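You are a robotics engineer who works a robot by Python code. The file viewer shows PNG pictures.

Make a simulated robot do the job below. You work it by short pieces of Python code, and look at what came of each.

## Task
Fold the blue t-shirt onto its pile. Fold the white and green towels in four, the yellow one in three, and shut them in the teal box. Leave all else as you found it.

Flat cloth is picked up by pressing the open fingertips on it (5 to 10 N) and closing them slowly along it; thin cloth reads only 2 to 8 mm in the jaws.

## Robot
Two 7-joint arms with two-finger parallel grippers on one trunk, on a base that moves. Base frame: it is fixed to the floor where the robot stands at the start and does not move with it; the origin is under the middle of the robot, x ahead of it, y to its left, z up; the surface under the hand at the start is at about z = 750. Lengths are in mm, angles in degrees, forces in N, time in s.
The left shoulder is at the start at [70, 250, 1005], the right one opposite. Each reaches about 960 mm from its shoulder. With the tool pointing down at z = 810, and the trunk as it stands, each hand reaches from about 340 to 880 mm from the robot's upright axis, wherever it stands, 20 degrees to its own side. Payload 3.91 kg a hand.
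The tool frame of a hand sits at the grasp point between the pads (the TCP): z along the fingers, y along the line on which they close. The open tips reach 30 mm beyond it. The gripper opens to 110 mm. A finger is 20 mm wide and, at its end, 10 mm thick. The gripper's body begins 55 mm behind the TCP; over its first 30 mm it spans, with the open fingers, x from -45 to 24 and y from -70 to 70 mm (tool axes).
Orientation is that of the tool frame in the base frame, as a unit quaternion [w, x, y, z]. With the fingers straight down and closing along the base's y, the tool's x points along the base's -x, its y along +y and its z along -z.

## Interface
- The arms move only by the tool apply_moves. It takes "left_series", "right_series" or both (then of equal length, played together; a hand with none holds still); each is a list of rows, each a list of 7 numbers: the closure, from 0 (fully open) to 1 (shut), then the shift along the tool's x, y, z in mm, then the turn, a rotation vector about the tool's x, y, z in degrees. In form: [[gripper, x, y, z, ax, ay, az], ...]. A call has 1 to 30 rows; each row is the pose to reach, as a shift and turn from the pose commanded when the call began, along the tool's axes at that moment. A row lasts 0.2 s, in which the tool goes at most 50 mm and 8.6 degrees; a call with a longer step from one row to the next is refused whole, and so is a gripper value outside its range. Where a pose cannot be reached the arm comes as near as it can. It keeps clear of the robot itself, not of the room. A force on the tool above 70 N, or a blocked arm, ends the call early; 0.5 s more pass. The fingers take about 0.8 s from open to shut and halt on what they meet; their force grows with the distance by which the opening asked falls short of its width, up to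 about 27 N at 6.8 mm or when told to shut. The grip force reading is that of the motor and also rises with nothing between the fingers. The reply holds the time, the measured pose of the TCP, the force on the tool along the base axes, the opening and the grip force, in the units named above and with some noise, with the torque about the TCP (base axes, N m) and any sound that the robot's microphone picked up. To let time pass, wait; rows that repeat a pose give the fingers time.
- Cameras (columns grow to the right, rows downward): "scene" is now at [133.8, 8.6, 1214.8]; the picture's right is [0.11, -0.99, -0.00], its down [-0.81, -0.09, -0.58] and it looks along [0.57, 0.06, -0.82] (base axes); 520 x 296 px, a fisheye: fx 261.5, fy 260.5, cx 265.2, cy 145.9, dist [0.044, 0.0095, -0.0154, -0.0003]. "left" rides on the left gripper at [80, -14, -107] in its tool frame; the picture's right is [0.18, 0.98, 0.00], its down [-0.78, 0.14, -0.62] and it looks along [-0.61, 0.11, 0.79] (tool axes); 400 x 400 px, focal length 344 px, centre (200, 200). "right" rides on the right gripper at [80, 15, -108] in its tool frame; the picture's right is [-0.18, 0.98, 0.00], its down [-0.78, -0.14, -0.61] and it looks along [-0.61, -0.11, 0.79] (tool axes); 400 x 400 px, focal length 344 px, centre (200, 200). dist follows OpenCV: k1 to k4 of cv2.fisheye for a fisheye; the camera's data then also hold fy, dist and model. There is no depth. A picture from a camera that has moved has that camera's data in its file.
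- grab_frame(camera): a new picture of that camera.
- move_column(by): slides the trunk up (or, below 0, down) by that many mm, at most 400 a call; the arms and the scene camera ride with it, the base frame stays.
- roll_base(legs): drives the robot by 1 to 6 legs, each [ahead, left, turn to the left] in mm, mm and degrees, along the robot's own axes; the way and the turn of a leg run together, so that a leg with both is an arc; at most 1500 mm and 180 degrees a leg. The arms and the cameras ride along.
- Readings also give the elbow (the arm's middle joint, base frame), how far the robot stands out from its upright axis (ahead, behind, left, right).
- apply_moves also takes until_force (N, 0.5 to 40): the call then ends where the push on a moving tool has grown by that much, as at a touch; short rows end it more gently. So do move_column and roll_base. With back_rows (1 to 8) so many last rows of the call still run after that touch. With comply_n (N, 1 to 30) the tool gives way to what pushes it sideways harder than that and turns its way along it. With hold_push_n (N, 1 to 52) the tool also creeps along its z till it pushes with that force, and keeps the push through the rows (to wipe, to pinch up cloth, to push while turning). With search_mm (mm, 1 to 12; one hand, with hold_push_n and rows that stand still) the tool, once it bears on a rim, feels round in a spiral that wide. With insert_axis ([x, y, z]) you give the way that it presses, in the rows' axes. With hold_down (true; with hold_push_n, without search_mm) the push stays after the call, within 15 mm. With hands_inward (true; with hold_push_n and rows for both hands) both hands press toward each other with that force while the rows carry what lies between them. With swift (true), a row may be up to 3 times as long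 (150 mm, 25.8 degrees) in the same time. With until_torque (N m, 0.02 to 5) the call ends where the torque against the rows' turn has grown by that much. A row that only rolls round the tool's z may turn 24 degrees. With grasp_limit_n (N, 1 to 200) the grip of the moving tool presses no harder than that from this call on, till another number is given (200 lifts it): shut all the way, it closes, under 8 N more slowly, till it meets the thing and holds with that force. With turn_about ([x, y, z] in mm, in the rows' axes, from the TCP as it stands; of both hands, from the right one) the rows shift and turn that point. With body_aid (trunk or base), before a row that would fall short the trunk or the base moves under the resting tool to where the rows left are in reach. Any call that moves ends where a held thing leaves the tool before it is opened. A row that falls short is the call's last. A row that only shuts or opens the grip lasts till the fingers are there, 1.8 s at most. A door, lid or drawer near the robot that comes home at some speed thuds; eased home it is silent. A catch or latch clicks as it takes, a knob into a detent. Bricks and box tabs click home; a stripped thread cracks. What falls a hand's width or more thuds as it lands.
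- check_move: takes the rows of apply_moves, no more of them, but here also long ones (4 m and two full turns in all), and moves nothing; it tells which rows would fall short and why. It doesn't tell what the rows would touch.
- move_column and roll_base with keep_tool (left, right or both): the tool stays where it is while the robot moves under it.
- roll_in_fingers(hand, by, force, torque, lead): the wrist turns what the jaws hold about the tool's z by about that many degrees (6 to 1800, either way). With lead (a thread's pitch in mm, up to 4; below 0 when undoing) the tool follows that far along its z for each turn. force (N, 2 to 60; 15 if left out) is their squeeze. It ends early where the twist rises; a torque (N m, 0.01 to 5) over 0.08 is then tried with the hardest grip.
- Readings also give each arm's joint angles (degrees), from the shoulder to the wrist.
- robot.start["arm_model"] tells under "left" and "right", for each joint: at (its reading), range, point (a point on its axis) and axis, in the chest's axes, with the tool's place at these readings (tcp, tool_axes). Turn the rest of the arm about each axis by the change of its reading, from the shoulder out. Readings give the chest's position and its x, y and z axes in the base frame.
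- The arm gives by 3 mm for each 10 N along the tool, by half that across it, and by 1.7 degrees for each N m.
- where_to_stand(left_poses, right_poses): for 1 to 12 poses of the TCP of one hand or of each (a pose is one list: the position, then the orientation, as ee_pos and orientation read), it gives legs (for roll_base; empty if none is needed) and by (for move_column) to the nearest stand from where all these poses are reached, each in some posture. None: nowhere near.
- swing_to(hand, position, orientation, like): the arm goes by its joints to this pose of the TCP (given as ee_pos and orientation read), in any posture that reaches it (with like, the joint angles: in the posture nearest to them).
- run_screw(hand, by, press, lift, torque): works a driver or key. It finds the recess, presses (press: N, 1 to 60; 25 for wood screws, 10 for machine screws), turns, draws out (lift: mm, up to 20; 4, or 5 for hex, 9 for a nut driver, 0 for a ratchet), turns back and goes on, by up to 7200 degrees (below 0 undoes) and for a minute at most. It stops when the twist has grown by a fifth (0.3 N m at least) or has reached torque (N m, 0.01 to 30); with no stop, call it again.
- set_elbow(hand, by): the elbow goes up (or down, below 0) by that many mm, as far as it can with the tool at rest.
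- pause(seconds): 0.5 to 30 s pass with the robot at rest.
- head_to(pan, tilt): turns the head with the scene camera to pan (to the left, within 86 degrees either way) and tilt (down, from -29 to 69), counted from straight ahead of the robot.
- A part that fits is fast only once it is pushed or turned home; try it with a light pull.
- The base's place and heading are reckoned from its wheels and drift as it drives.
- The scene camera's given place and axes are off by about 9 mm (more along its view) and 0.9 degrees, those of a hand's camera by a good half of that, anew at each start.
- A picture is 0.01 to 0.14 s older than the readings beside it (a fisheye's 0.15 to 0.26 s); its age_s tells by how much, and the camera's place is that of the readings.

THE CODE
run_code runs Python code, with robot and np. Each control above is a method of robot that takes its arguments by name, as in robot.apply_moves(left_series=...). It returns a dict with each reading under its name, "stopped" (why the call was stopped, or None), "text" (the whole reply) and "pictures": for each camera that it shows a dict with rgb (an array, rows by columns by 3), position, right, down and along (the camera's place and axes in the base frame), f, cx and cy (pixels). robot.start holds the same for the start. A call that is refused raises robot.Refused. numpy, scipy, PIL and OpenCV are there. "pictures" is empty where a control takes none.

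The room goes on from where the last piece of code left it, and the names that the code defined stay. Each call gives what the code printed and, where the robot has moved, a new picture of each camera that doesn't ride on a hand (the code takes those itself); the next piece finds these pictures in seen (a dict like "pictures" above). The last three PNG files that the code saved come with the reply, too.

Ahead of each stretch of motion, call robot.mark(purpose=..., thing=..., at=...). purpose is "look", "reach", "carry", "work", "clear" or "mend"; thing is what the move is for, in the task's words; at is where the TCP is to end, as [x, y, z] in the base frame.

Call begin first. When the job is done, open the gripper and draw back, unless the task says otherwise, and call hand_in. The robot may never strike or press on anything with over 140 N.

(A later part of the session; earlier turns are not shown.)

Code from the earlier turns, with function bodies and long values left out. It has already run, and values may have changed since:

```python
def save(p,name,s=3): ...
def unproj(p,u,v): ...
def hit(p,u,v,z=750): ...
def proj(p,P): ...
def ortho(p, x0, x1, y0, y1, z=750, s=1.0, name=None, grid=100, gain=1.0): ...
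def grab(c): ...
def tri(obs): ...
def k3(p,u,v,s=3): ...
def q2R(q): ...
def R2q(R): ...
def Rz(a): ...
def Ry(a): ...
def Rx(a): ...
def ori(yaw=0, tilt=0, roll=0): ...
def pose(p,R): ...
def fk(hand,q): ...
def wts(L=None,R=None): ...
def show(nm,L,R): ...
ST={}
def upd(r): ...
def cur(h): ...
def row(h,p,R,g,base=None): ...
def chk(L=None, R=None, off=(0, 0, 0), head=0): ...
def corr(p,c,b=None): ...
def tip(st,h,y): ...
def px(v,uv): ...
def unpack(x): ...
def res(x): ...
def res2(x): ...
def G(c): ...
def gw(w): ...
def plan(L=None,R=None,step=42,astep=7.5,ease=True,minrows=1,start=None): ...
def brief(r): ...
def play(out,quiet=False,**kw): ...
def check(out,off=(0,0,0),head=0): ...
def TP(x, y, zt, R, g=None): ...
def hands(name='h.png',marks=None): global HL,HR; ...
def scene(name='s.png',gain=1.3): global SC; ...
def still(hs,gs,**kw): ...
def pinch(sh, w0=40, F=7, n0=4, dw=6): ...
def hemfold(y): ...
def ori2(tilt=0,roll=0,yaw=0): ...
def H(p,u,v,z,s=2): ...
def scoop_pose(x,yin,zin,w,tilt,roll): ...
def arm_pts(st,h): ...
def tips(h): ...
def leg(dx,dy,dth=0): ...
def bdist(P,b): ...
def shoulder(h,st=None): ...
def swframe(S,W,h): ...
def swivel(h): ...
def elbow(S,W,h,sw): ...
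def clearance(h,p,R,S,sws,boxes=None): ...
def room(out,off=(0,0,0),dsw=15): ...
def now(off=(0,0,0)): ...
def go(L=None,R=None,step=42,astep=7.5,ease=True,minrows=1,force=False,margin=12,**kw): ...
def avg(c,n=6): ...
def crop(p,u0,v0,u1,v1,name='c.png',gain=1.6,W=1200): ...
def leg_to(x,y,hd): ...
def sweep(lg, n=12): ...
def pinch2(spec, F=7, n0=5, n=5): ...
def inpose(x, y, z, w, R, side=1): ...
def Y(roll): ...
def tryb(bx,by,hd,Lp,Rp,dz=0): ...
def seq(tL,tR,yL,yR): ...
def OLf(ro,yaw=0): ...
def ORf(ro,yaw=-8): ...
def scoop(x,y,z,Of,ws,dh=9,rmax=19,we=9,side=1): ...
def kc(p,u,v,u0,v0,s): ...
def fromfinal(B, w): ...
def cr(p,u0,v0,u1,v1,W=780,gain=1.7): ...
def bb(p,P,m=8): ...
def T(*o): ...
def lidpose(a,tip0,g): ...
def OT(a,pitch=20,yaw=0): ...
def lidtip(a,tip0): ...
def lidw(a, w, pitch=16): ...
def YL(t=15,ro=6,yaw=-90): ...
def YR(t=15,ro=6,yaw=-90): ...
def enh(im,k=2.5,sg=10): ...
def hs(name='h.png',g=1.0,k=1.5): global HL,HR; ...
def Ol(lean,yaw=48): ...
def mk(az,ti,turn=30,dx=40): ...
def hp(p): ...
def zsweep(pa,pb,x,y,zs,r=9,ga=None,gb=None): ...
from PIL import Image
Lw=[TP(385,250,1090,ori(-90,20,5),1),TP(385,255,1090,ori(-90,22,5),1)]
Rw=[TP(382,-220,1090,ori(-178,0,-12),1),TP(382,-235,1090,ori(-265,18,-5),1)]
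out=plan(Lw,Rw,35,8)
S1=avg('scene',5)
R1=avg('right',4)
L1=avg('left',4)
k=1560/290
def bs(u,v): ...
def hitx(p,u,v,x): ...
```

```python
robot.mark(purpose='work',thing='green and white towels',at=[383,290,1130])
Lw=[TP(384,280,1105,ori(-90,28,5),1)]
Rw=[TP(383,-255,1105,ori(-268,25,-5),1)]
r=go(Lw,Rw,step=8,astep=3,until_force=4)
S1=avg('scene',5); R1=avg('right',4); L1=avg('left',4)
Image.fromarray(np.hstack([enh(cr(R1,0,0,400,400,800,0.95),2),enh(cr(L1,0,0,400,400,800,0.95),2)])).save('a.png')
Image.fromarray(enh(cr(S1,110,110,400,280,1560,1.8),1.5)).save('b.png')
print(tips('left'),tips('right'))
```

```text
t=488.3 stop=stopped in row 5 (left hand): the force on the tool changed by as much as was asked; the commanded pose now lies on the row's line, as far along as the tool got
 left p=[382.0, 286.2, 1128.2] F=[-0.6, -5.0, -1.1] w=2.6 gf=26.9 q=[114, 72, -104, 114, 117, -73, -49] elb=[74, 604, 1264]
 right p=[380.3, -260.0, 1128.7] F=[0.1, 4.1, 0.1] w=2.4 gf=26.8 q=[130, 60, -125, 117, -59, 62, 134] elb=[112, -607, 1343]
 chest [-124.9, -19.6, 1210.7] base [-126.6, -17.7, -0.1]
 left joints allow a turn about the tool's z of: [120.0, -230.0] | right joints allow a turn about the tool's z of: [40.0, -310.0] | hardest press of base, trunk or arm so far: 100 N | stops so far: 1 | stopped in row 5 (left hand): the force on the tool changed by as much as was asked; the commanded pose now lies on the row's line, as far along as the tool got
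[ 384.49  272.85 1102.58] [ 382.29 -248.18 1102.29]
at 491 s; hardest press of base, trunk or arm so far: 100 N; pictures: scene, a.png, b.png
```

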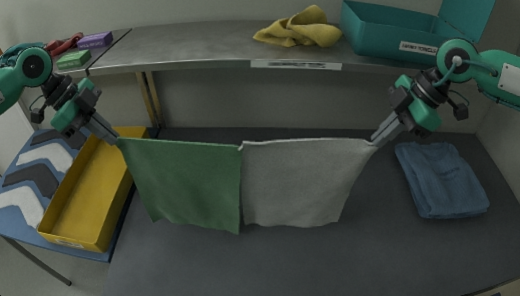

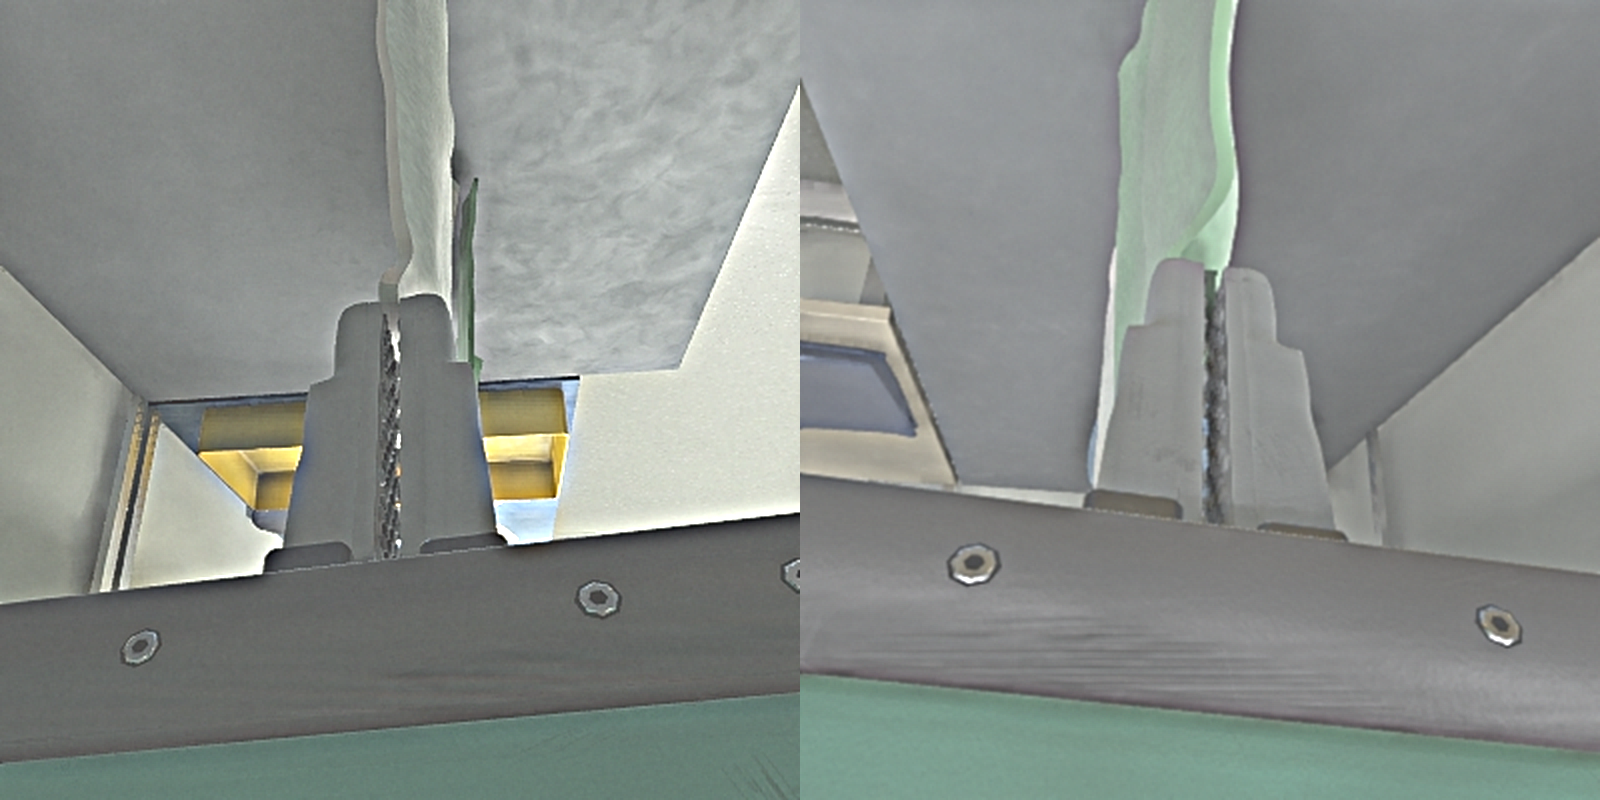

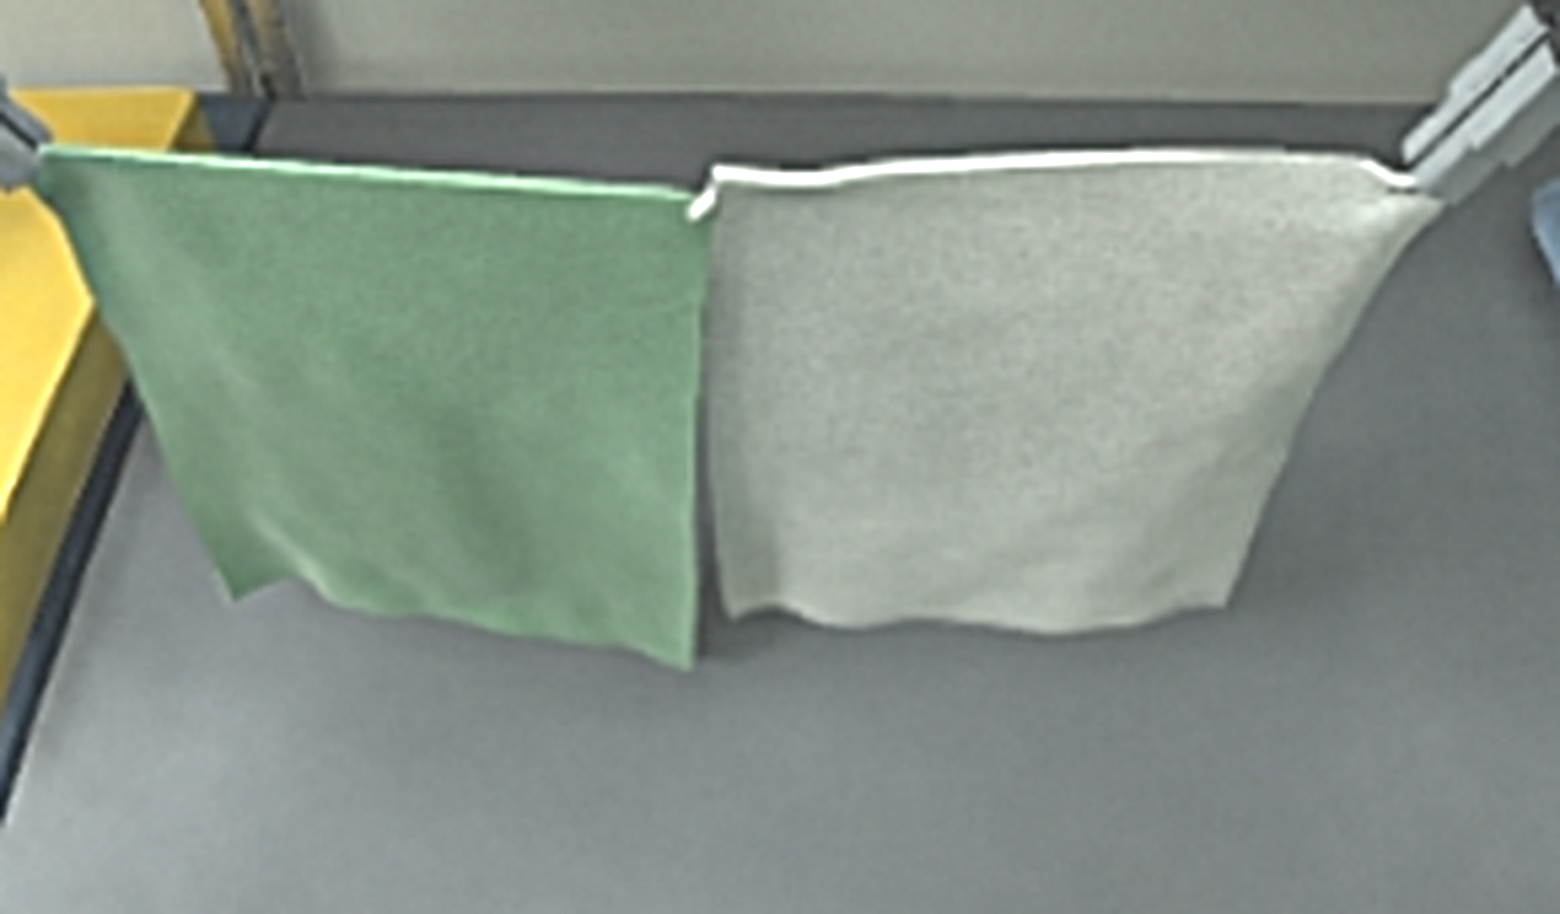

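```python
for nm,(u,v) in dict(wTL=(714,172),wTR=(1440,205),wtop=(1200,155),wBL=(732,617),wBm=(1060,633),wBR=(1227,605),gTR=(705,200),gTL=(40,150),gBR=(693,668),gBm=(450,622),gBL=(234,600)).items():
    print(nm,hitx(*bs(u,v),383).round())
print('gBR',T(bs(693,668),(R1,238,90)),T(bs(693,668),(L1,160,32)))
print('wBL',T(bs(732,617),(R1,227,92)))
b0=ST['robot x, y, heading']
for z in(1060,900,780):
  for x in (260,320,400,480,540):
    print(z,x,chk([TP(x,273,z,ori(-90,26,5))[:2]],[TP(x,-248,z,ori(-270,24,-5))[:2]])[:90], end=' | ')
  print()
```

```text
wTL [ 383.   10. 1103.]
wTR [ 383. -257. 1089.]
wtop [ 383. -158. 1113.]
wBL [383.  18. 790.]
wBm [ 383. -153.  772.]
wBR [ 383. -238.  797.]
gTR [ 383.   14. 1089.]
gTL [ 383.  266. 1112.]
gBR [383.  43. 731.]
gBm [383. 170. 774.]
gBL [383. 292. 782.]
gBR (array([365.2,  39.4, 767.6]), [0.8, 0.8]) (array([365.7,  39.2, 765.5]), [0.2, 0.2])
wBL (array([382.7,  18.4, 791. ]), [0.1, 0.1])
1060 260 every row is in reach | 1060 320 every row is in reach | 1060 400 every row is in reach | 1060 480 every row is in reach | 1060 540 every row is in reach | 
900 260 every row is in reach | 900 320 every row is in reach | 900 400 every row is in reach | 900 480 every row is in reach | 900 540 every row is in reach | 
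780 260 every row is in reach | 780 320 every row is in reach | 780 400 every row is in reach | 780 480 every row is in reach | 780 540 every row is in reach |
at 491 s; hardest press of base, trunk or arm so far: 100 N; pictures: scene
```

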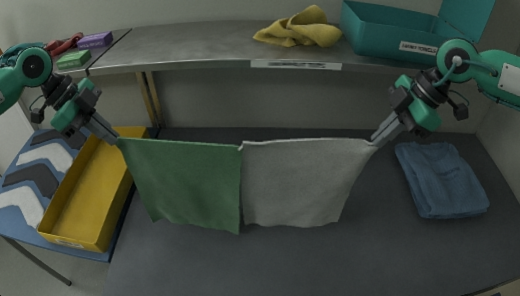

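```python
robot.mark(purpose='work',thing='green and white towels',at=[490,285,905])
def OL(t,ro): return ori(-90,t,ro)
def OR(t,ro): return ori(90,t,-ro)
yl,yr=271.5,-247.5
pts=[(330,1125,4),(272,1112,0),(310,1078,-3),(400,992,-3),(492,908,0)]
Lw=[TP(x,yl,z-22,OL(25,ro),1) for x,z,ro in pts]
Rw=[TP(x,yr,z,OR(24,ro),1) for x,z,ro in pts]
out=plan(Lw,Rw,22,7); print(check(out),room(out),len(out['left']))
r=go(Lw,Rw,step=22)
S1=avg('scene',5); R1=avg('right',3); L1=avg('left',3)
Image.fromarray(enh(cr(S1,110,110,400,296,1560,1.8),1.5)).save('b.png')
ortho(S1,200,560,-330,370,z=755,s=2,name='o.png',grid=50,gain=1.7)
Image.fromarray(np.hstack([enh(cr(L1,0,0,400,400,800,0.95),2),enh(cr(R1,0,0,400,400,800,0.95),2)])).save('a.png')
```

```text
every row is in reach {'left': (40, 'fore/shelf', 17), 'right': (24, 'fore/shelf', 18)} 20
t=495.7 stop=None
 left p=[491.4, 283.2, 911.5] F=[-1.2, -3.8, -0.3] w=2.6 gf=26.8 q=[92, 55, -111, 90, 116, -58, -66] elb=[188, 545, 1210]
 right p=[491.8, -259.8, 933.0] F=[0.1, 3.6, 0.3] w=2.4 gf=27.2 q=[102, 47, -123, 93, -59, 51, 120] elb=[223, -550, 1259]
 chest [-123.2, -19.8, 1209.4] base [-126.6, -17.7, -0.1]
 left joints allow a turn about the tool's z of: [110.0, -250.0] | right joints allow a turn about the tool's z of: [60.0, -300.0] | hardest press of base, trunk or arm so far: 100 N | stops so far: 1
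at 496 s; hardest press of base, trunk or arm so far: 100 N; pictures: scene, b.png, o.png, a.png
```

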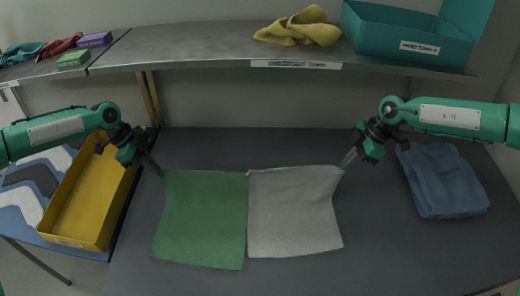

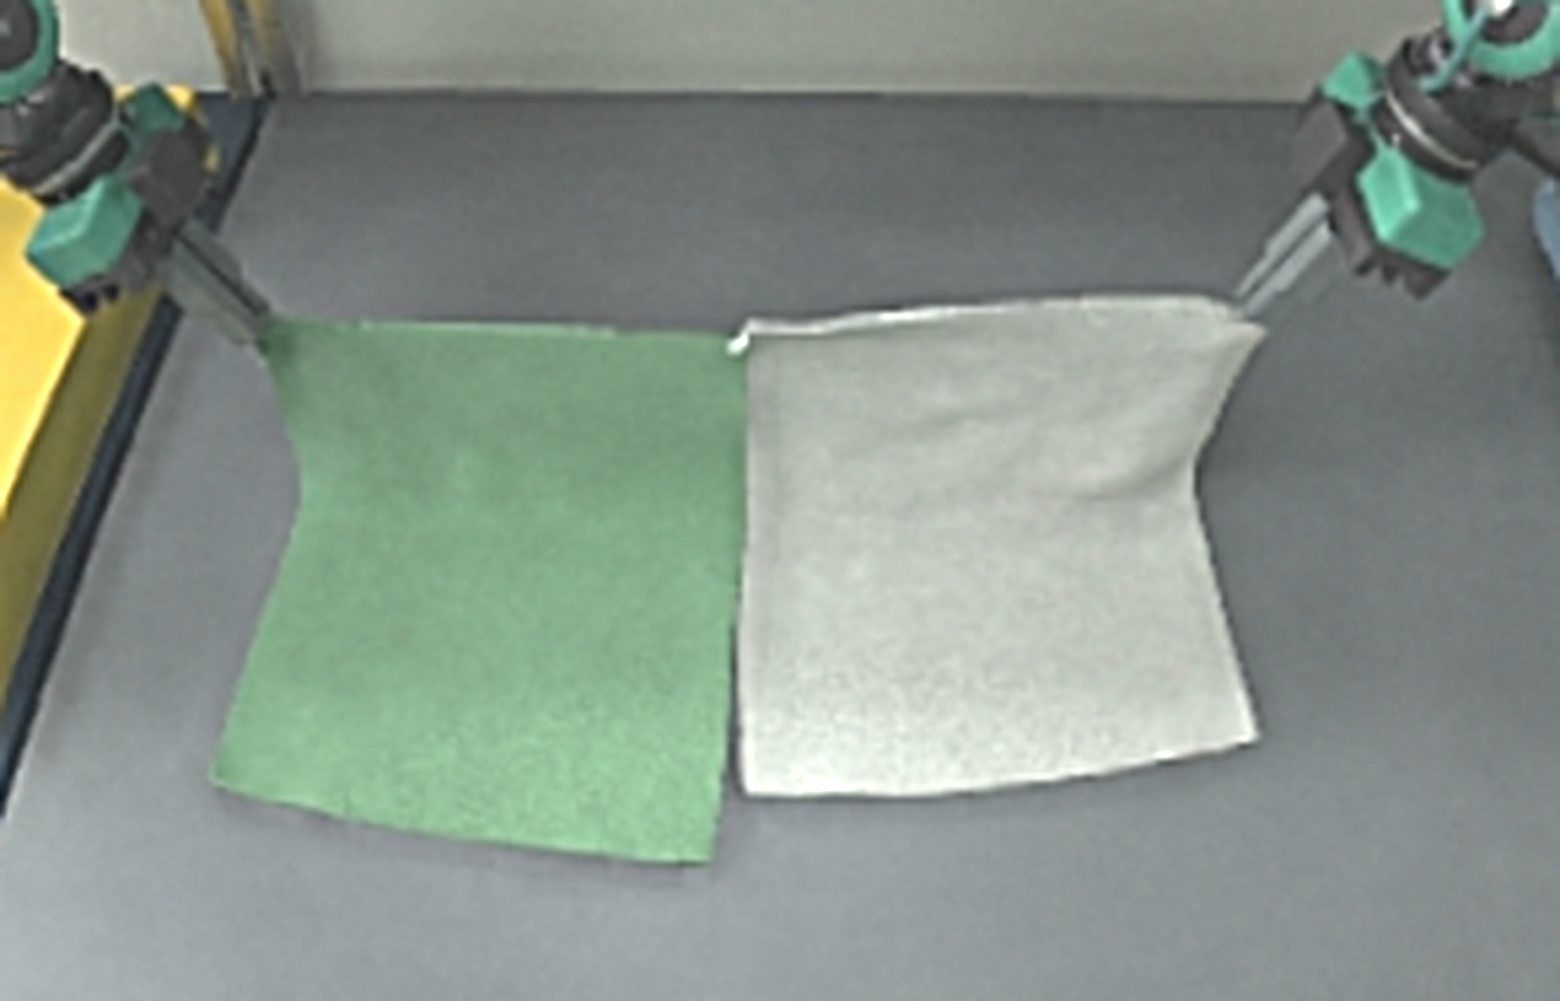

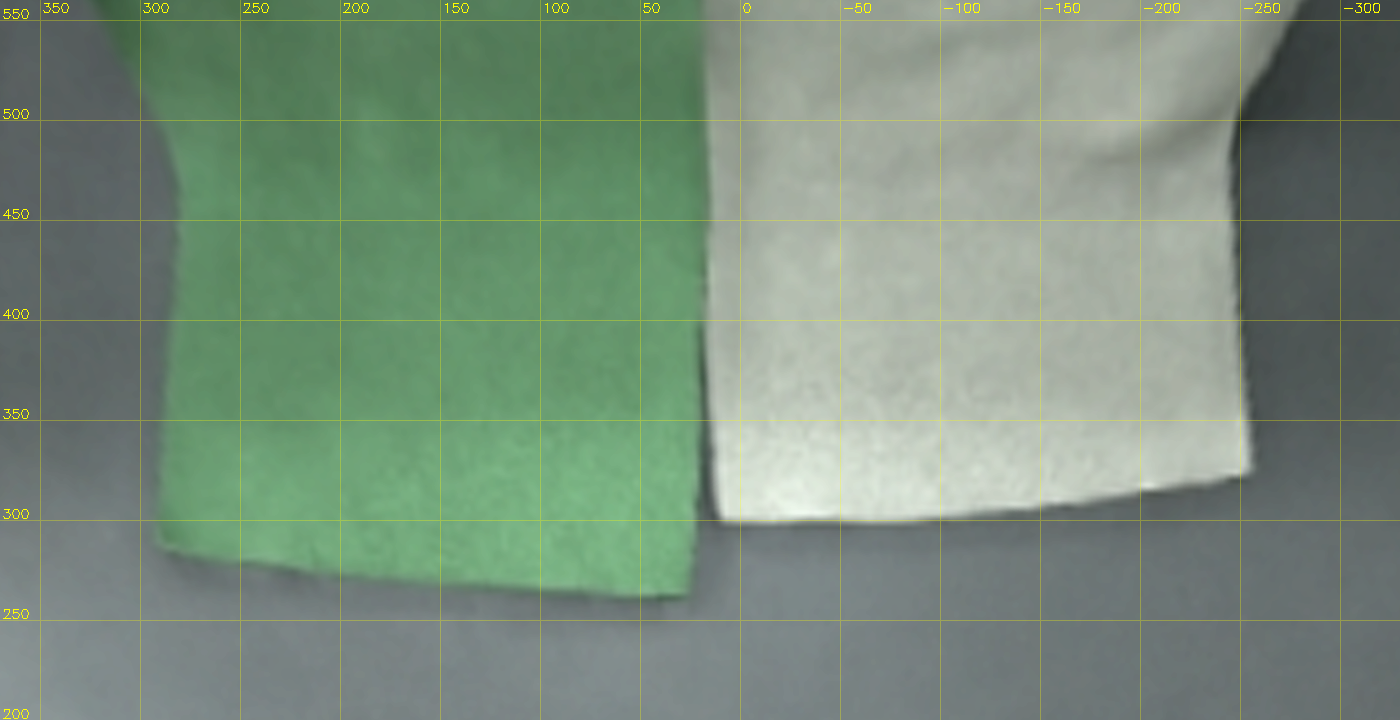

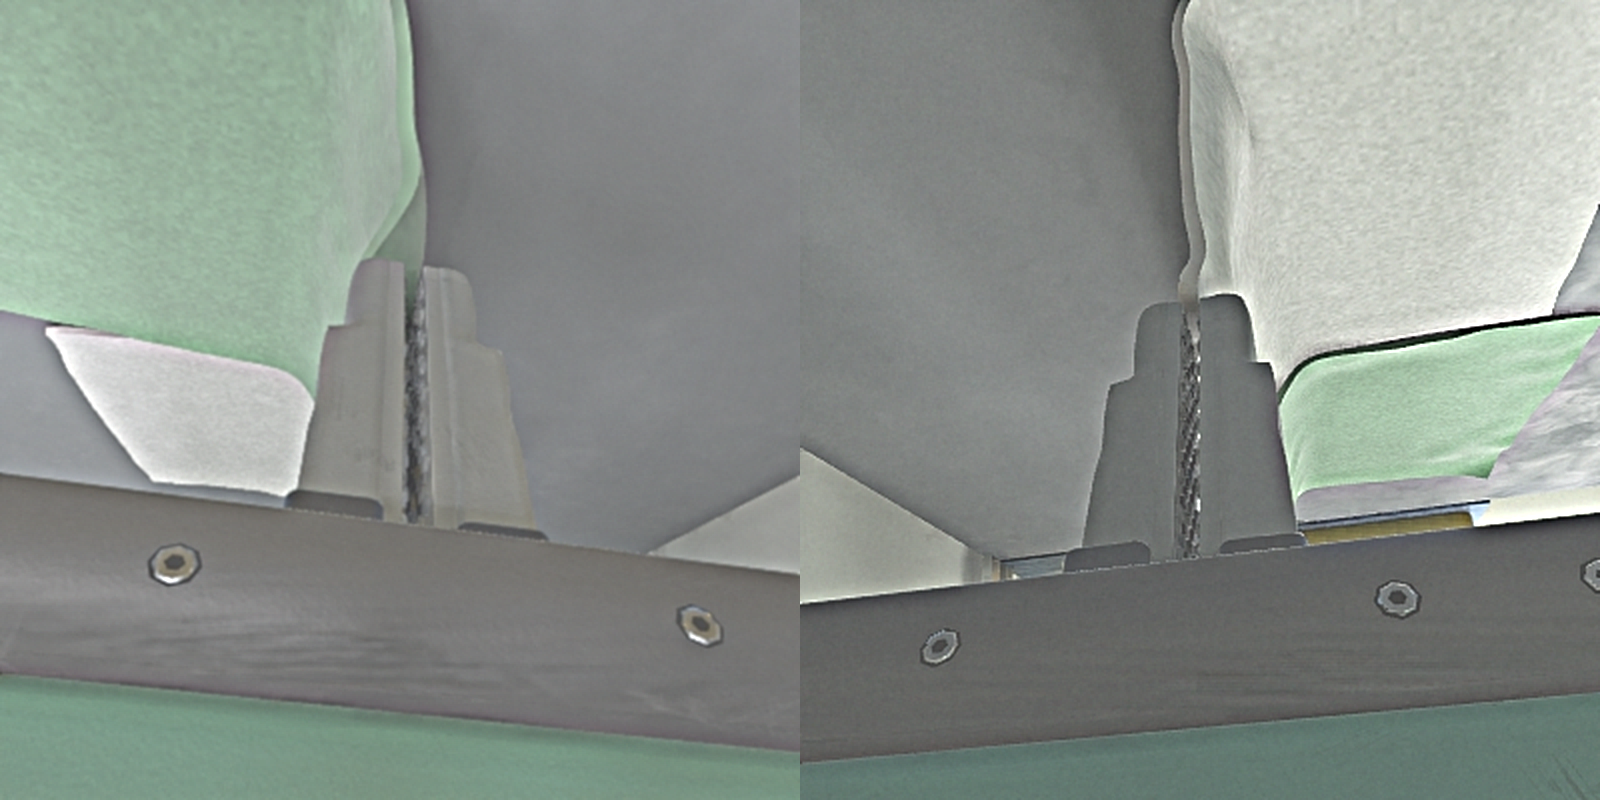

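```python
for nm,(u,v) in dict(wTL=(748,322),link=(738,348),gTR=(728,332),gTL=(270,318),wtop=(1130,296),wTR=(1266,328)).items():
    print(nm,hitx(*bs(u,v),492).round(),hitx(*bs(u,v),484).round())
print('wBL',T(bs(745,795),(L1,23,164),(R1,378,157)))
print('wBR',T(bs(1257,741),(L1,76,240)))
print('gBL',T(bs(212,780),(R1,346,238)))
print(hit(R1,378,157,755),hit(L1,23,164,755),hit(L1,76,240,755),hit(R1,346,238,755))
im=cr(R1,200,120,400,270,1200,1.0)
Image.fromarray(enh(im,2)).save('a.png')
# profile of the inner edges (plane y=15) from the right camera
def hity(p,u,v,y):
    d=np.asarray(unproj(p,u-.5,v-.5)).reshape(3); o=np.asarray(p['position']); return o+d*(y-o[1])/d[1]
for u,v in[(240,200),(246,188),(256,178),(270,175),(300,170),(340,163),(378,157)]: print(hity(R1,u,v,14).round())
```

```text
wTL [492.  11. 897.] [484.  10. 906.]
link [492.  16. 876.] [484.  16. 886.]
gTR [492.  21. 889.] [484.  20. 898.]
gTL [492. 265. 893.] [484. 260. 902.]
wtop [ 492. -180.  918.] [ 484. -177.  926.]
wTR [ 492. -257.  892.] [ 484. -253.  902.]
wBL (array([298.5,   7.4, 762.9]), [3.6, 4.5, 1.6])
wBR (array([ 322.1, -253.1,  766.5]), [4.5, 4.5])
gBL (array([281.9, 283.1, 769. ]), [0.4, 0.4])
[289.58  22.38 755.  ] [295.75 -11.32 755.  ] [ 316.19 -301.06  755.  ] [268.03 326.98 755.  ]
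[474.  14. 792.]
[464.  14. 776.]
[449.  14. 763.]
[431.  14. 762.]
[392.  14. 761.]
[341.  14. 760.]
[294.  14. 759.]
at 496 s; hardest press of base, trunk or arm so far: 100 N; pictures: a.png
```

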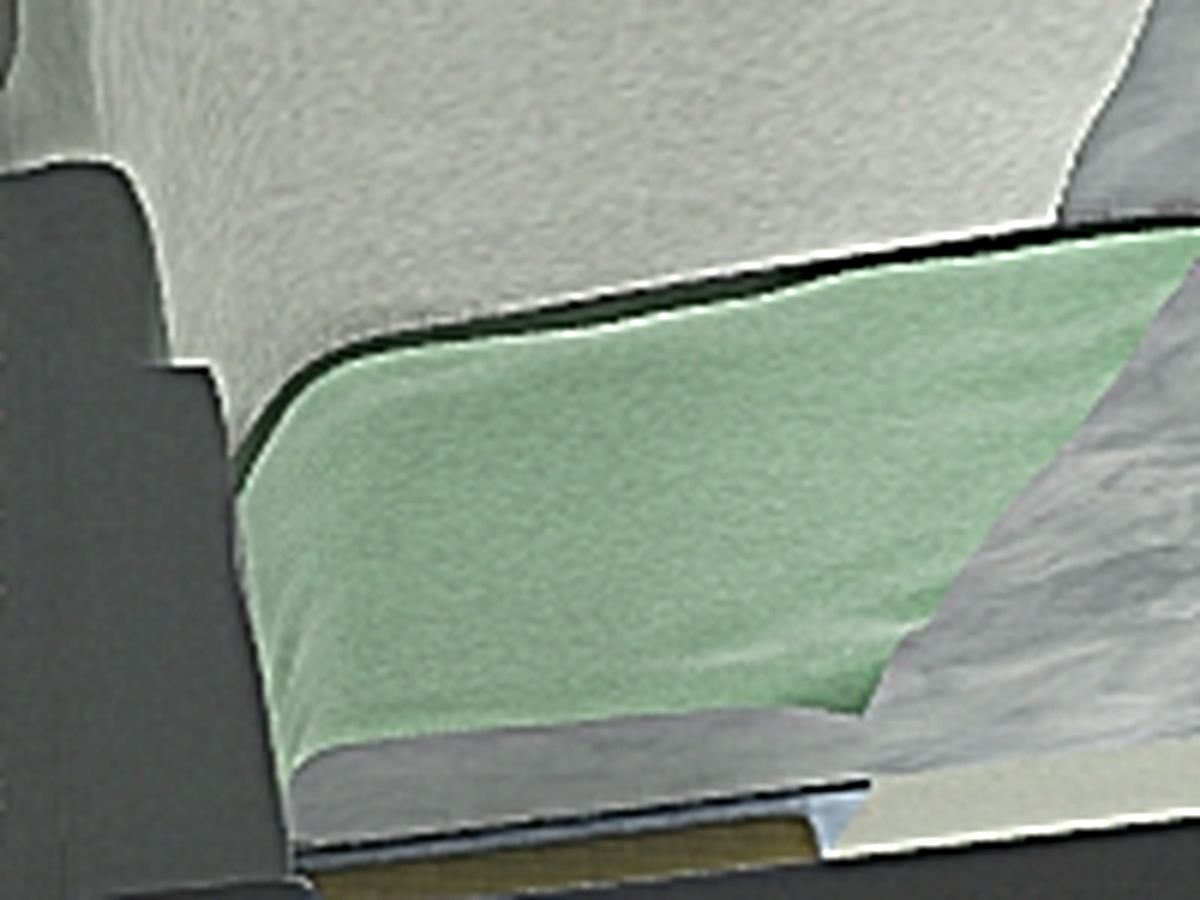

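```python
Lw=[TP(552,270,828,OL(20,-3),1),TP(604,269,769,OL(12,-6),1),TP(608,269,764,OL(10,-6),1),TP(620,269,763,OL(10,-6),gw(22)),TP(648,269,763,OL(10,-4),gw(22)),TP(650,272,800,OL(12,0),gw(26))]
Rw=[TP(560,-246,842,OR(20,-3),1),TP(620,-245,769,OR(12,-6),1),TP(624,-245,764,OR(10,-6),1),TP(636,-245,763,OR(10,-6),gw(22)),TP(664,-245,763,OR(10,-4),gw(22)),TP(666,-248,800,OR(12,0),gw(26))]
out=plan(Lw,Rw,20,6)
b0=ST['robot x, y, heading']
for off in[(0,0,0),(0,0,-60),(0,0,-120),(60,0,-60),(80,0,0),(80,0,-60)]:
    print(off,check(out,off)[:150],room(out,off))
    for nm,Lp,Rp in[('gnear',TP(285,272,760,YL(10,10)),TP(265,42,760,YR(10,10))),('gfar',TP(640,265,765,YL(10,0)),TP(625,35,765,YR(10,0))),('wnear',TP(300,-5,760,YL(10,10)),TP(325,-240,760,YR(10,10))),('wfar',TP(635,-5,765,YL(10,0)),TP(660,-240,765,YR(10,0)))]:
        print('   ',nm,chk([Lp[:2]],[Rp[:2]],off)[:110],room({'left':[Lp],'right':[Rp]},off))
```

```text
(0, 0, 0) every row is in reach {'left': (43, 'fore/shelf', 14), 'right': (23, 'fore/shelf', 1)}
    gnear right hand would fall short: row 1 (row 1: joint 6, 7 at its end (1 is at the shoulder); short by 249.0 mm and {'left': (295, 'fore/shelf', 0), 'right': (139, 'upper/shelf', 0)}
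    gfar right hand would fall short: row 1 (row 1: joint 5, 7 at its end (1 is at the shoulder); short by 212.0 mm and {'left': (69, 'fore/shelf', 0), 'right': (86, 'fore/shelf', 0)}
    wnear right hand would fall short: row 1 (row 1: joint 6, 7 at its end (1 is at the shoulder); short by 135.0 mm and {'left': (145, 'upper/shelf', 0), 'right': (175, 'upper/rshelf', 0)}
    wfar right hand would fall short: row 1 (row 1: joint 5, 7 at its end (1 is at the shoulder); short by 120.0 mm and {'left': (74, 'fore/shelf', 0), 'right': (64, 'fore/shelf', 0)}
(0, 0, -60) every row is in reach {'left': (46, 'fore/shelf', 0), 'right': (25, 'fore/shelf', 0)}
    gnear right hand would fall short: row 1 (row 1: joint 6, 7 at its end (1 is at the shoulder); short by 264.0 mm and {'left': (298, 'fore/shelf', 0), 'right': (138, 'upper/shelf', 0)}
    gfar right hand would fall short: row 1 (row 1: joint 5, 7 at its end (1 is at the shoulder); short by 202.0 mm and {'left': (77, 'fore/shelf', 0), 'right': (82, 'fore/shelf', 0)}
    wnear right hand would fall short: row 1 (row 1: joint 6, 7 at its end (1 is at the shoulder); short by 124.0 mm and {'left': (150, 'upper/shelf', 0), 'right': (173, 'upper/rshelf', 0)}
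    wfar right hand would fall short: row 1 (row 1: joint 5, 7 at its end (1 is at the shoulder); short by 103.0 mm and {'left': (78, 'fore/shelf', 0), 'right': (68, 'fore/shelf', 0)}
(0, 0, -120) every row is in reach {'left': (46, 'fore/shelf', 0), 'right': (25, 'fore/shelf', 0)}
    gnear right hand would fall short: row 1 (row 1: joint 6, 7 at its end (1 is at the shoulder); short by 269.0 mm and {'left': (300, 'fore/shelf', 0), 'right': (144, 'upper/shelf', 0)}
    gfar right hand would fall short: row 1 (row 1: joint 5, 6, 7 at its end (1 is at the shoulder); short by 197.0 mm  {'left': (86, 'fore/shelf', 0), 'right': (88, 'fore/shelf', 0)}
    wnear right hand would fall short: row 1 (row 1: joint 6, 7 at its end (1 is at the shoulder); short by 118.0 mm and {'left': (162, 'upper/shelf', 0), 'right': (176, 'upper/rshelf', 0)}
    wfar right hand would fall short: row 1 (row 1: joint 5, 6, 7 at its end (1 is at the shoulder); short by 96.0 mm a {'left': (86, 'fore/shelf', 0), 'right': (77, 'fore/shelf', 0)}
(60, 0, -60) every row is in reach {'left': (33, 'fore/shelf', 14), 'right': (15, 'fore/shelf', 14)}
    gnear right hand would fall short: row 1 (row 1: joint 6, 7 at its end (1 is at the shoulder); short by 297.0 mm and {'left': (293, 'fore/shelf', 0), 'right': (78, 'upper/shelf', 0)}
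    gfar right hand would fall short: row 1 (row 1: joint 5, 6, 7 at its end (1 is at the shoulder); short by 191.0 mm  {'left': (57, 'fore/shelf', 0), 'right': (40, 'fore/shelf', 0)}
    wnear right hand would fall short: row 1 (row 1: joint 6, 7 at its end (1 is at the shoulder); short by 164.0 mm and {'left': (85, 'upper/shelf', 0), 'right': (171, 'upper/rshelf', 0)}
    wfar right hand would fall short: row 1 (row 1: joint 5, 6, 7 at its end (1 is at the shoulder); short by 74.0 mm a {'left': (44, 'fore/shelf', 0), 'right': (38, 'fore/shelf', 0)}
(80, 0, 0) every row is in reach {'left': (18, 'fore/shelf', 14), 'right': (-4, 'fore/shelf', 14)}
    gnear right hand would fall short: row 1 (row 1: joint 6, 7 at its end (1 is at the shoulder); short by 301.0 mm and {'left': (287, 'fore/shelf', 0), 'right': (60, 'upper/shelf', 0)}
    gfar right hand would fall short: row 1 (row 1: joint 5, 7 at its end (1 is at the shoulder); short by 200.0 mm and {'left': (40, 'fore/shelf', 0), 'right': (19, 'fore/shelf', 0)}
    wnear right hand would fall short: row 1 (row 1: joint 6, 7 at its end (1 is at the shoulder); short by 180.0 mm and {'left': (60, 'upper/shelf', 0), 'right': (171, 'upper/shelf', 0)}
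    wfar right hand would fall short: row 1 (row 1: joint 5, 7 at its end (1 is at the shoulder); short by 91.0 mm and  {'left': (23, 'fore/shelf', 0), 'right': (17, 'fore/shelf', 0)}
(80, 0, -60) every row is in reach {'left': (28, 'fore/shelf', 14), 'right': (7, 'fore/shelf', 14)}
    gnear right hand would fall short: row 1 (row 1: joint 6, 7 at its end (1 is at the shoulder); short by 307.0 mm and {'left': (292, 'fore/shelf', 0), 'right': (59, 'upper/shelf', 0)}
    gfar right hand would fall short: row 1 (row 1: joint 5, 6, 7 at its end (1 is at the shoulder); short by 189.0 mm  {'left': (50, 'fore/shelf', 0), 'right': (27, 'fore/shelf', 0)}
    wnear right hand would fall short: row 1 (row 1: joint 6, 7 at its end (1 is at the shoulder); short by 177.0 mm and {'left': (63, 'upper/shelf', 0), 'right': (172, 'upper/rshelf', 0)}
    wfar right hand would fall short: row 1 (row 1: joint 6, 7 at its end (1 is at the shoulder); short by 67.0 mm and  {'left': (32, 'fore/shelf', 0), 'right': (27, 'fore/shelf', 0)}
at 496 s; hardest press of base, trunk or arm so far: 100 N; pictures: scene
```

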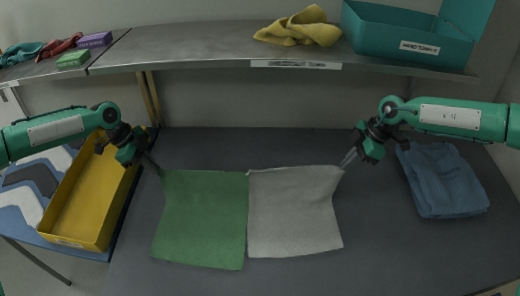

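```python
robot.mark(purpose='work',thing='green and white towels',at=[611,274,792])
r=go(Lw[:3],Rw[:3],step=22,astep=6)
robot.mark(purpose='clear',thing='green and white towels',at=[650,278,828])
r=go(Lw[3:],Rw[3:],step=12,astep=6)
S1=avg('scene',5); R1=avg('right',3); L1=avg('left',3)
ortho(S1,200,720,-330,370,z=758,s=2,name='o.png',grid=50,gain=1.7)
Image.fromarray(np.hstack([enh(cr(L1,0,0,400,400,800,0.95),2),enh(cr(R1,0,0,400,400,800,0.95),2)])).save('a.png')
```

```text
t=498.9 stop=None
 left p=[612.1, 275.5, 792.1] F=[-1.0, -3.8, 0.0] w=2.6 gf=27.0 q=[80, 26, -113, 45, 116, -67, -78] elb=[302, 390, 1140]
 right p=[627.9, -250.9, 793.2] F=[-0.7, 3.5, 1.7] w=2.4 gf=26.6 q=[82, 18, -121, 40, -55, 65, 103] elb=[322, -376, 1147]
 chest [-122.7, -19.4, 1211.2] base [-126.6, -17.7, -0.1]
 left joints allow a turn about the tool's z of: [90.0, -260.0] | right joints allow a turn about the tool's z of: [70.0, -270.0] | hardest press of base, trunk or arm so far: 100 N | stops so far: 1
t=501.6 stop=None
 left p=[649.1, 279.1, 829.1] F=[-0.7, -0.5, -0.2] w=25.7 gf=0.0 q=[82, 26, -112, 42, 118, -65, -80] elb=[305, 388, 1154]
 right p=[666.4, -254.2, 828.6] F=[0.0, 0.3, 0.4] w=25.4 gf=0.2 q=[84, 16, -121, 35, -53, 64, 100] elb=[326, -366, 1157]
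 chest [-122.2, -19.4, 1210.2] base [-126.6, -17.7, -0.1]
 left joints allow a turn about the tool's z of: [90.0, -260.0] | right joints allow a turn about the tool's z of: [80.0, -270.0] | hardest press of base, trunk or arm so far: 100 N | stops so far: 1
at 502 s; hardest press of base, trunk or arm so far: 100 N; pictures: scene, o.png, a.png
```

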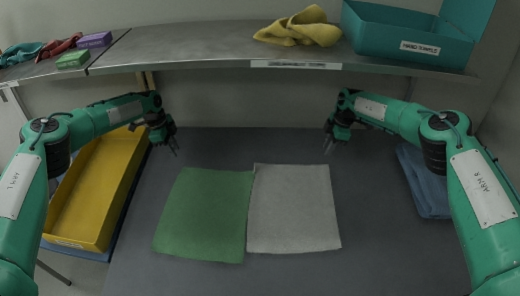

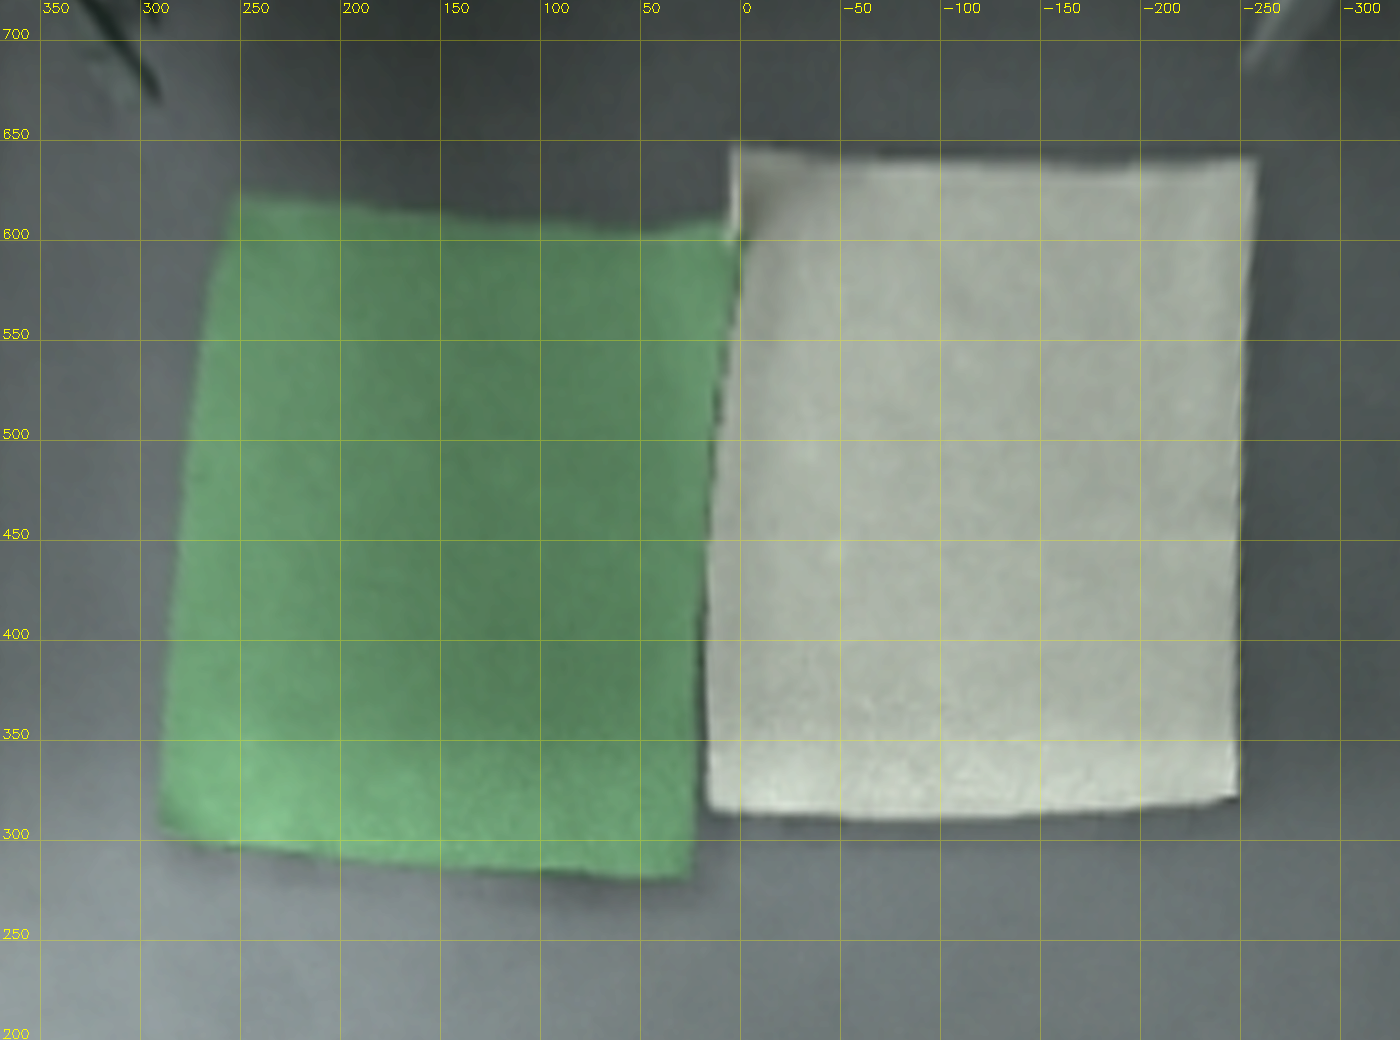

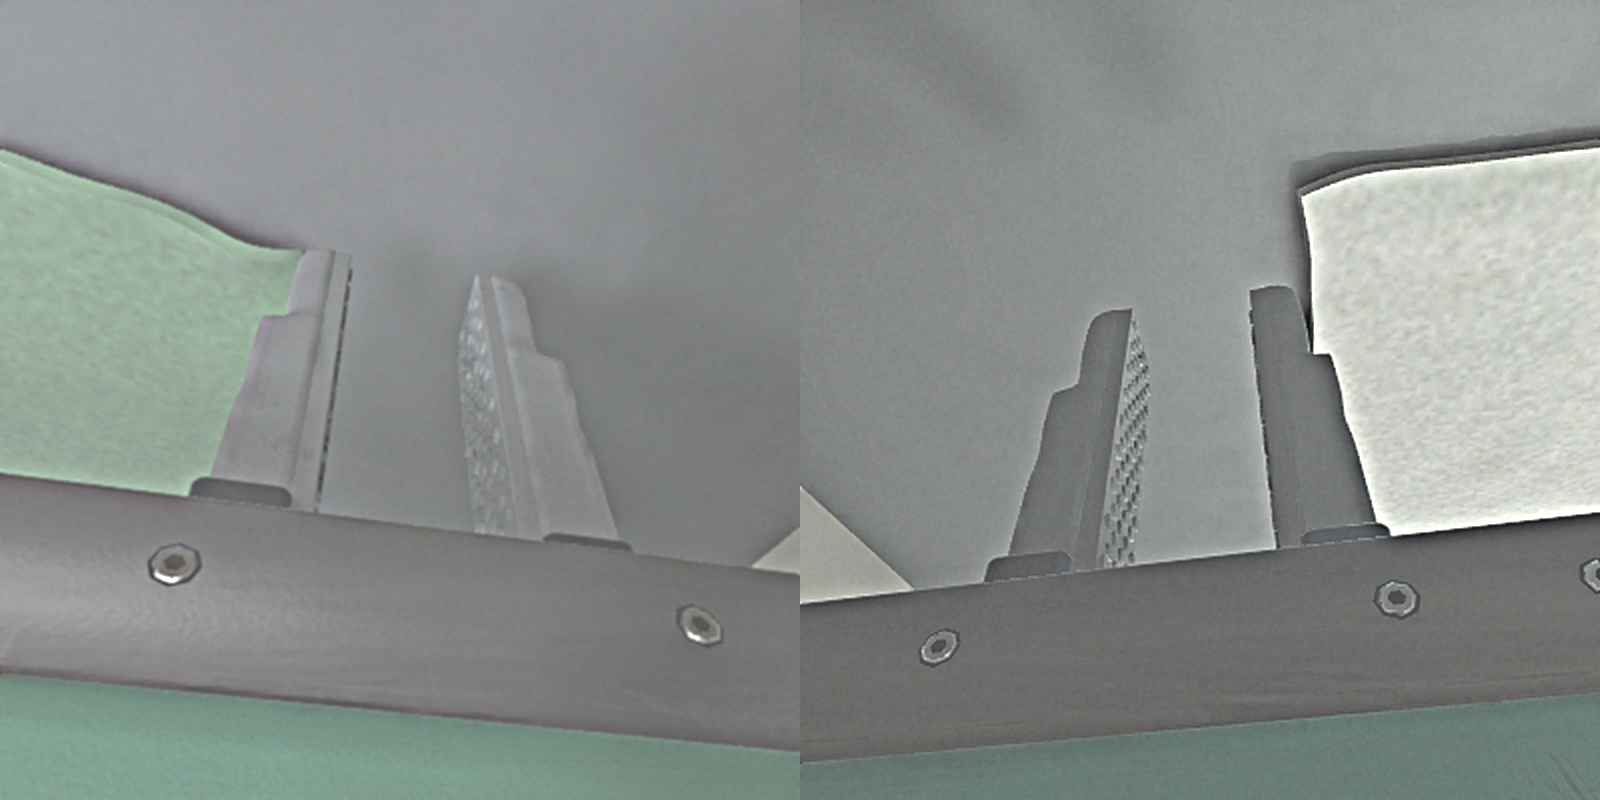

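```python
S_flat=S1
robot.mark(purpose='reach',thing='green towel',at=[290,275,835])
Lw=[TP(480,275,845,ori(-92,12,4),gw(32)),TP(298,272,805,ori(-96,10,10),gw(34))]
Rw=[TP(470,-130,860,ori(-178,0,-6),gw(32)),TP(279,44,805,ori(-92,-10,10),gw(34))]
out=plan(Lw,Rw,42,8); print(check(out),room(out),len(out['left']))
r=go(Lw,Rw,step=42,astep=8)
S1=avg('scene',4); R1=avg('right',3); L1=avg('left',3)
Image.fromarray(np.hstack([enh(cr(L1,0,0,400,400,800,0.95),2),enh(cr(R1,0,0,400,400,800,0.95),2)])).save('a.png')
for nm,Lp,Rp in[('gfar',TP(645,238,765,YL(10,0)),TP(630,20,765,YR(10,0))),('wnear',TP(310,-5,760,YL(10,10)),TP(320,-235,760,YR(10,10))),('wfar',TP(660,-15,765,YL(10,0)),TP(660,-240,765,YR(10,0)))]:
    for off in[(0,0,0),(0,0,-80),(40,0,-80)]:
        print('   ',nm,off,chk([Lp[:2]],[Rp[:2]],off)[:140],room({'left':[Lp],'right':[Rp]},off))
```

```text
every row is in reach {'left': (28, 'fore/shelf', 2), 'right': (6, 'fore/shelf', 3)} 24
Traceback (most recent call last):
  File "code165", line 7, in <module>
    r=go(Lw,Rw,step=42,astep=8)
  File "code49", line 35, in go
    if min(v[0] for v in rm.values())<margin: raise RuntimeError('room '+str(rm))
                                              ^^^^^^^^^^^^^^^^^^^^^^^^^^^^^^^^^^^
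RuntimeError: room {'left': (28, 'fore/shelf', 2), 'right': (6, 'fore/shelf', 3)}
at 502 s; hardest press of base, trunk or arm so far: 100 N; pictures: scene
```

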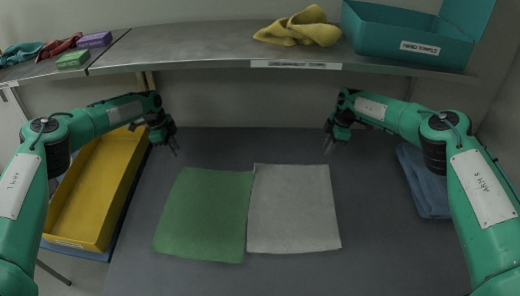

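```python
Lw=[TP(480,275,803,ori(-92,12,6),gw(32)),TP(298,272,805,ori(-96,10,10),gw(34))]
Rw=[TP(470,-140,803,ori(-178,8,-8),gw(32)),TP(279,44,805,ori(-92,-10,10),gw(34))]
out=plan(Lw,Rw,42,8); print(check(out),room(out),len(out['left']))
r=go(Lw,Rw,step=42,astep=8)
S1=avg('scene',4); R1=avg('right',3); L1=avg('left',3)
Image.fromarray(np.hstack([enh(cr(L1,0,0,400,400,800,0.95),2),enh(cr(R1,0,0,400,400,800,0.95),2)])).save('a.png')
for nm,Lp,Rp in[('gfar',TP(645,238,765,YL(10,0)),TP(630,20,765,YR(10,0))),('wnear',TP(310,-5,760,YL(10,10)),TP(320,-235,760,YR(10,10))),('wfar',TP(660,-15,765,YL(10,0)),TP(660,-240,765,YR(10,0)))]:
    for off in[(0,0,0),(0,0,-80),(40,0,-80)]:
        print('   ',nm,off,chk([Lp[:2]],[Rp[:2]],off)[:140],room({'left':[Lp],'right':[Rp]},off))
```

```text
every row is in reach {'left': (38, 'fore/shelf', 0), 'right': (27, 'fore/shelf', 2)} 24
t=507.6 stop=None
 left p=[293.5, 277.5, 832.1] F=[-1.0, -0.4, 0.0] w=34.6 gf=0.0 q=[88, 69, -124, 127, 62, -50, -28] elb=[103, 596, 1195]
 right p=[273.3, 39.4, 831.3] F=[0.1, 0.3, 0.2] w=34.3 gf=0.0 q=[96, 2, -128, 115, -120, 51, 39] elb=[341, -271, 1239]
 chest [-124.8, -17.9, 1211.0] base [-126.6, -17.7, -0.1]
 left joints allow a turn about the tool's z of: [150.0, -200.0] | right joints allow a turn about the tool's z of: [190.0, -240.0] | hardest press of base, trunk or arm so far: 100 N | stops so far: 1
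    gfar (0, 0, 0) every row is in reach {'left': (66, 'fore/shelf', 0), 'right': (85, 'fore/shelf', 0)}
    gfar (0, 0, -80) every row is in reach {'left': (75, 'fore/shelf', 0), 'right': (80, 'fore/shelf', 0)}
    gfar (40, 0, -80) every row is in reach {'left': (59, 'fore/shelf', 0), 'right': (51, 'fore/shelf', 0)}
    wnear (0, 0, 0) every row is in reach {'left': (147, 'upper/shelf', 0), 'right': (183, 'upper/rshelf', 0)}
    wnear (0, 0, -80) every row is in reach {'left': (155, 'upper/shelf', 0), 'right': (176, 'upper/rshelf', 0)}
    wnear (40, 0, -80) every row is in reach {'left': (113, 'upper/shelf', 0), 'right': (175, 'upper/rshelf', 0)}
    wfar (0, 0, 0) left hand would fall short: row 1 (row 1: the arm is stretched; short by 9.0 mm and 0.0 degrees; the last pose is in reach with the trunk mo {'left': (81, 'fore/shelf', 0), 'right': (63, 'fore/shelf', 0)}
    wfar (0, 0, -80) every row is in reach {'left': (90, 'fore/shelf', 0), 'right': (67, 'fore/shelf', 0)}
    wfar (40, 0, -80) every row is in reach {'left': (59, 'fore/shelf', 0), 'right': (44, 'fore/shelf', 0)}
at 508 s; hardest press of base, trunk or arm so far: 100 N; pictures: scene, a.png
```

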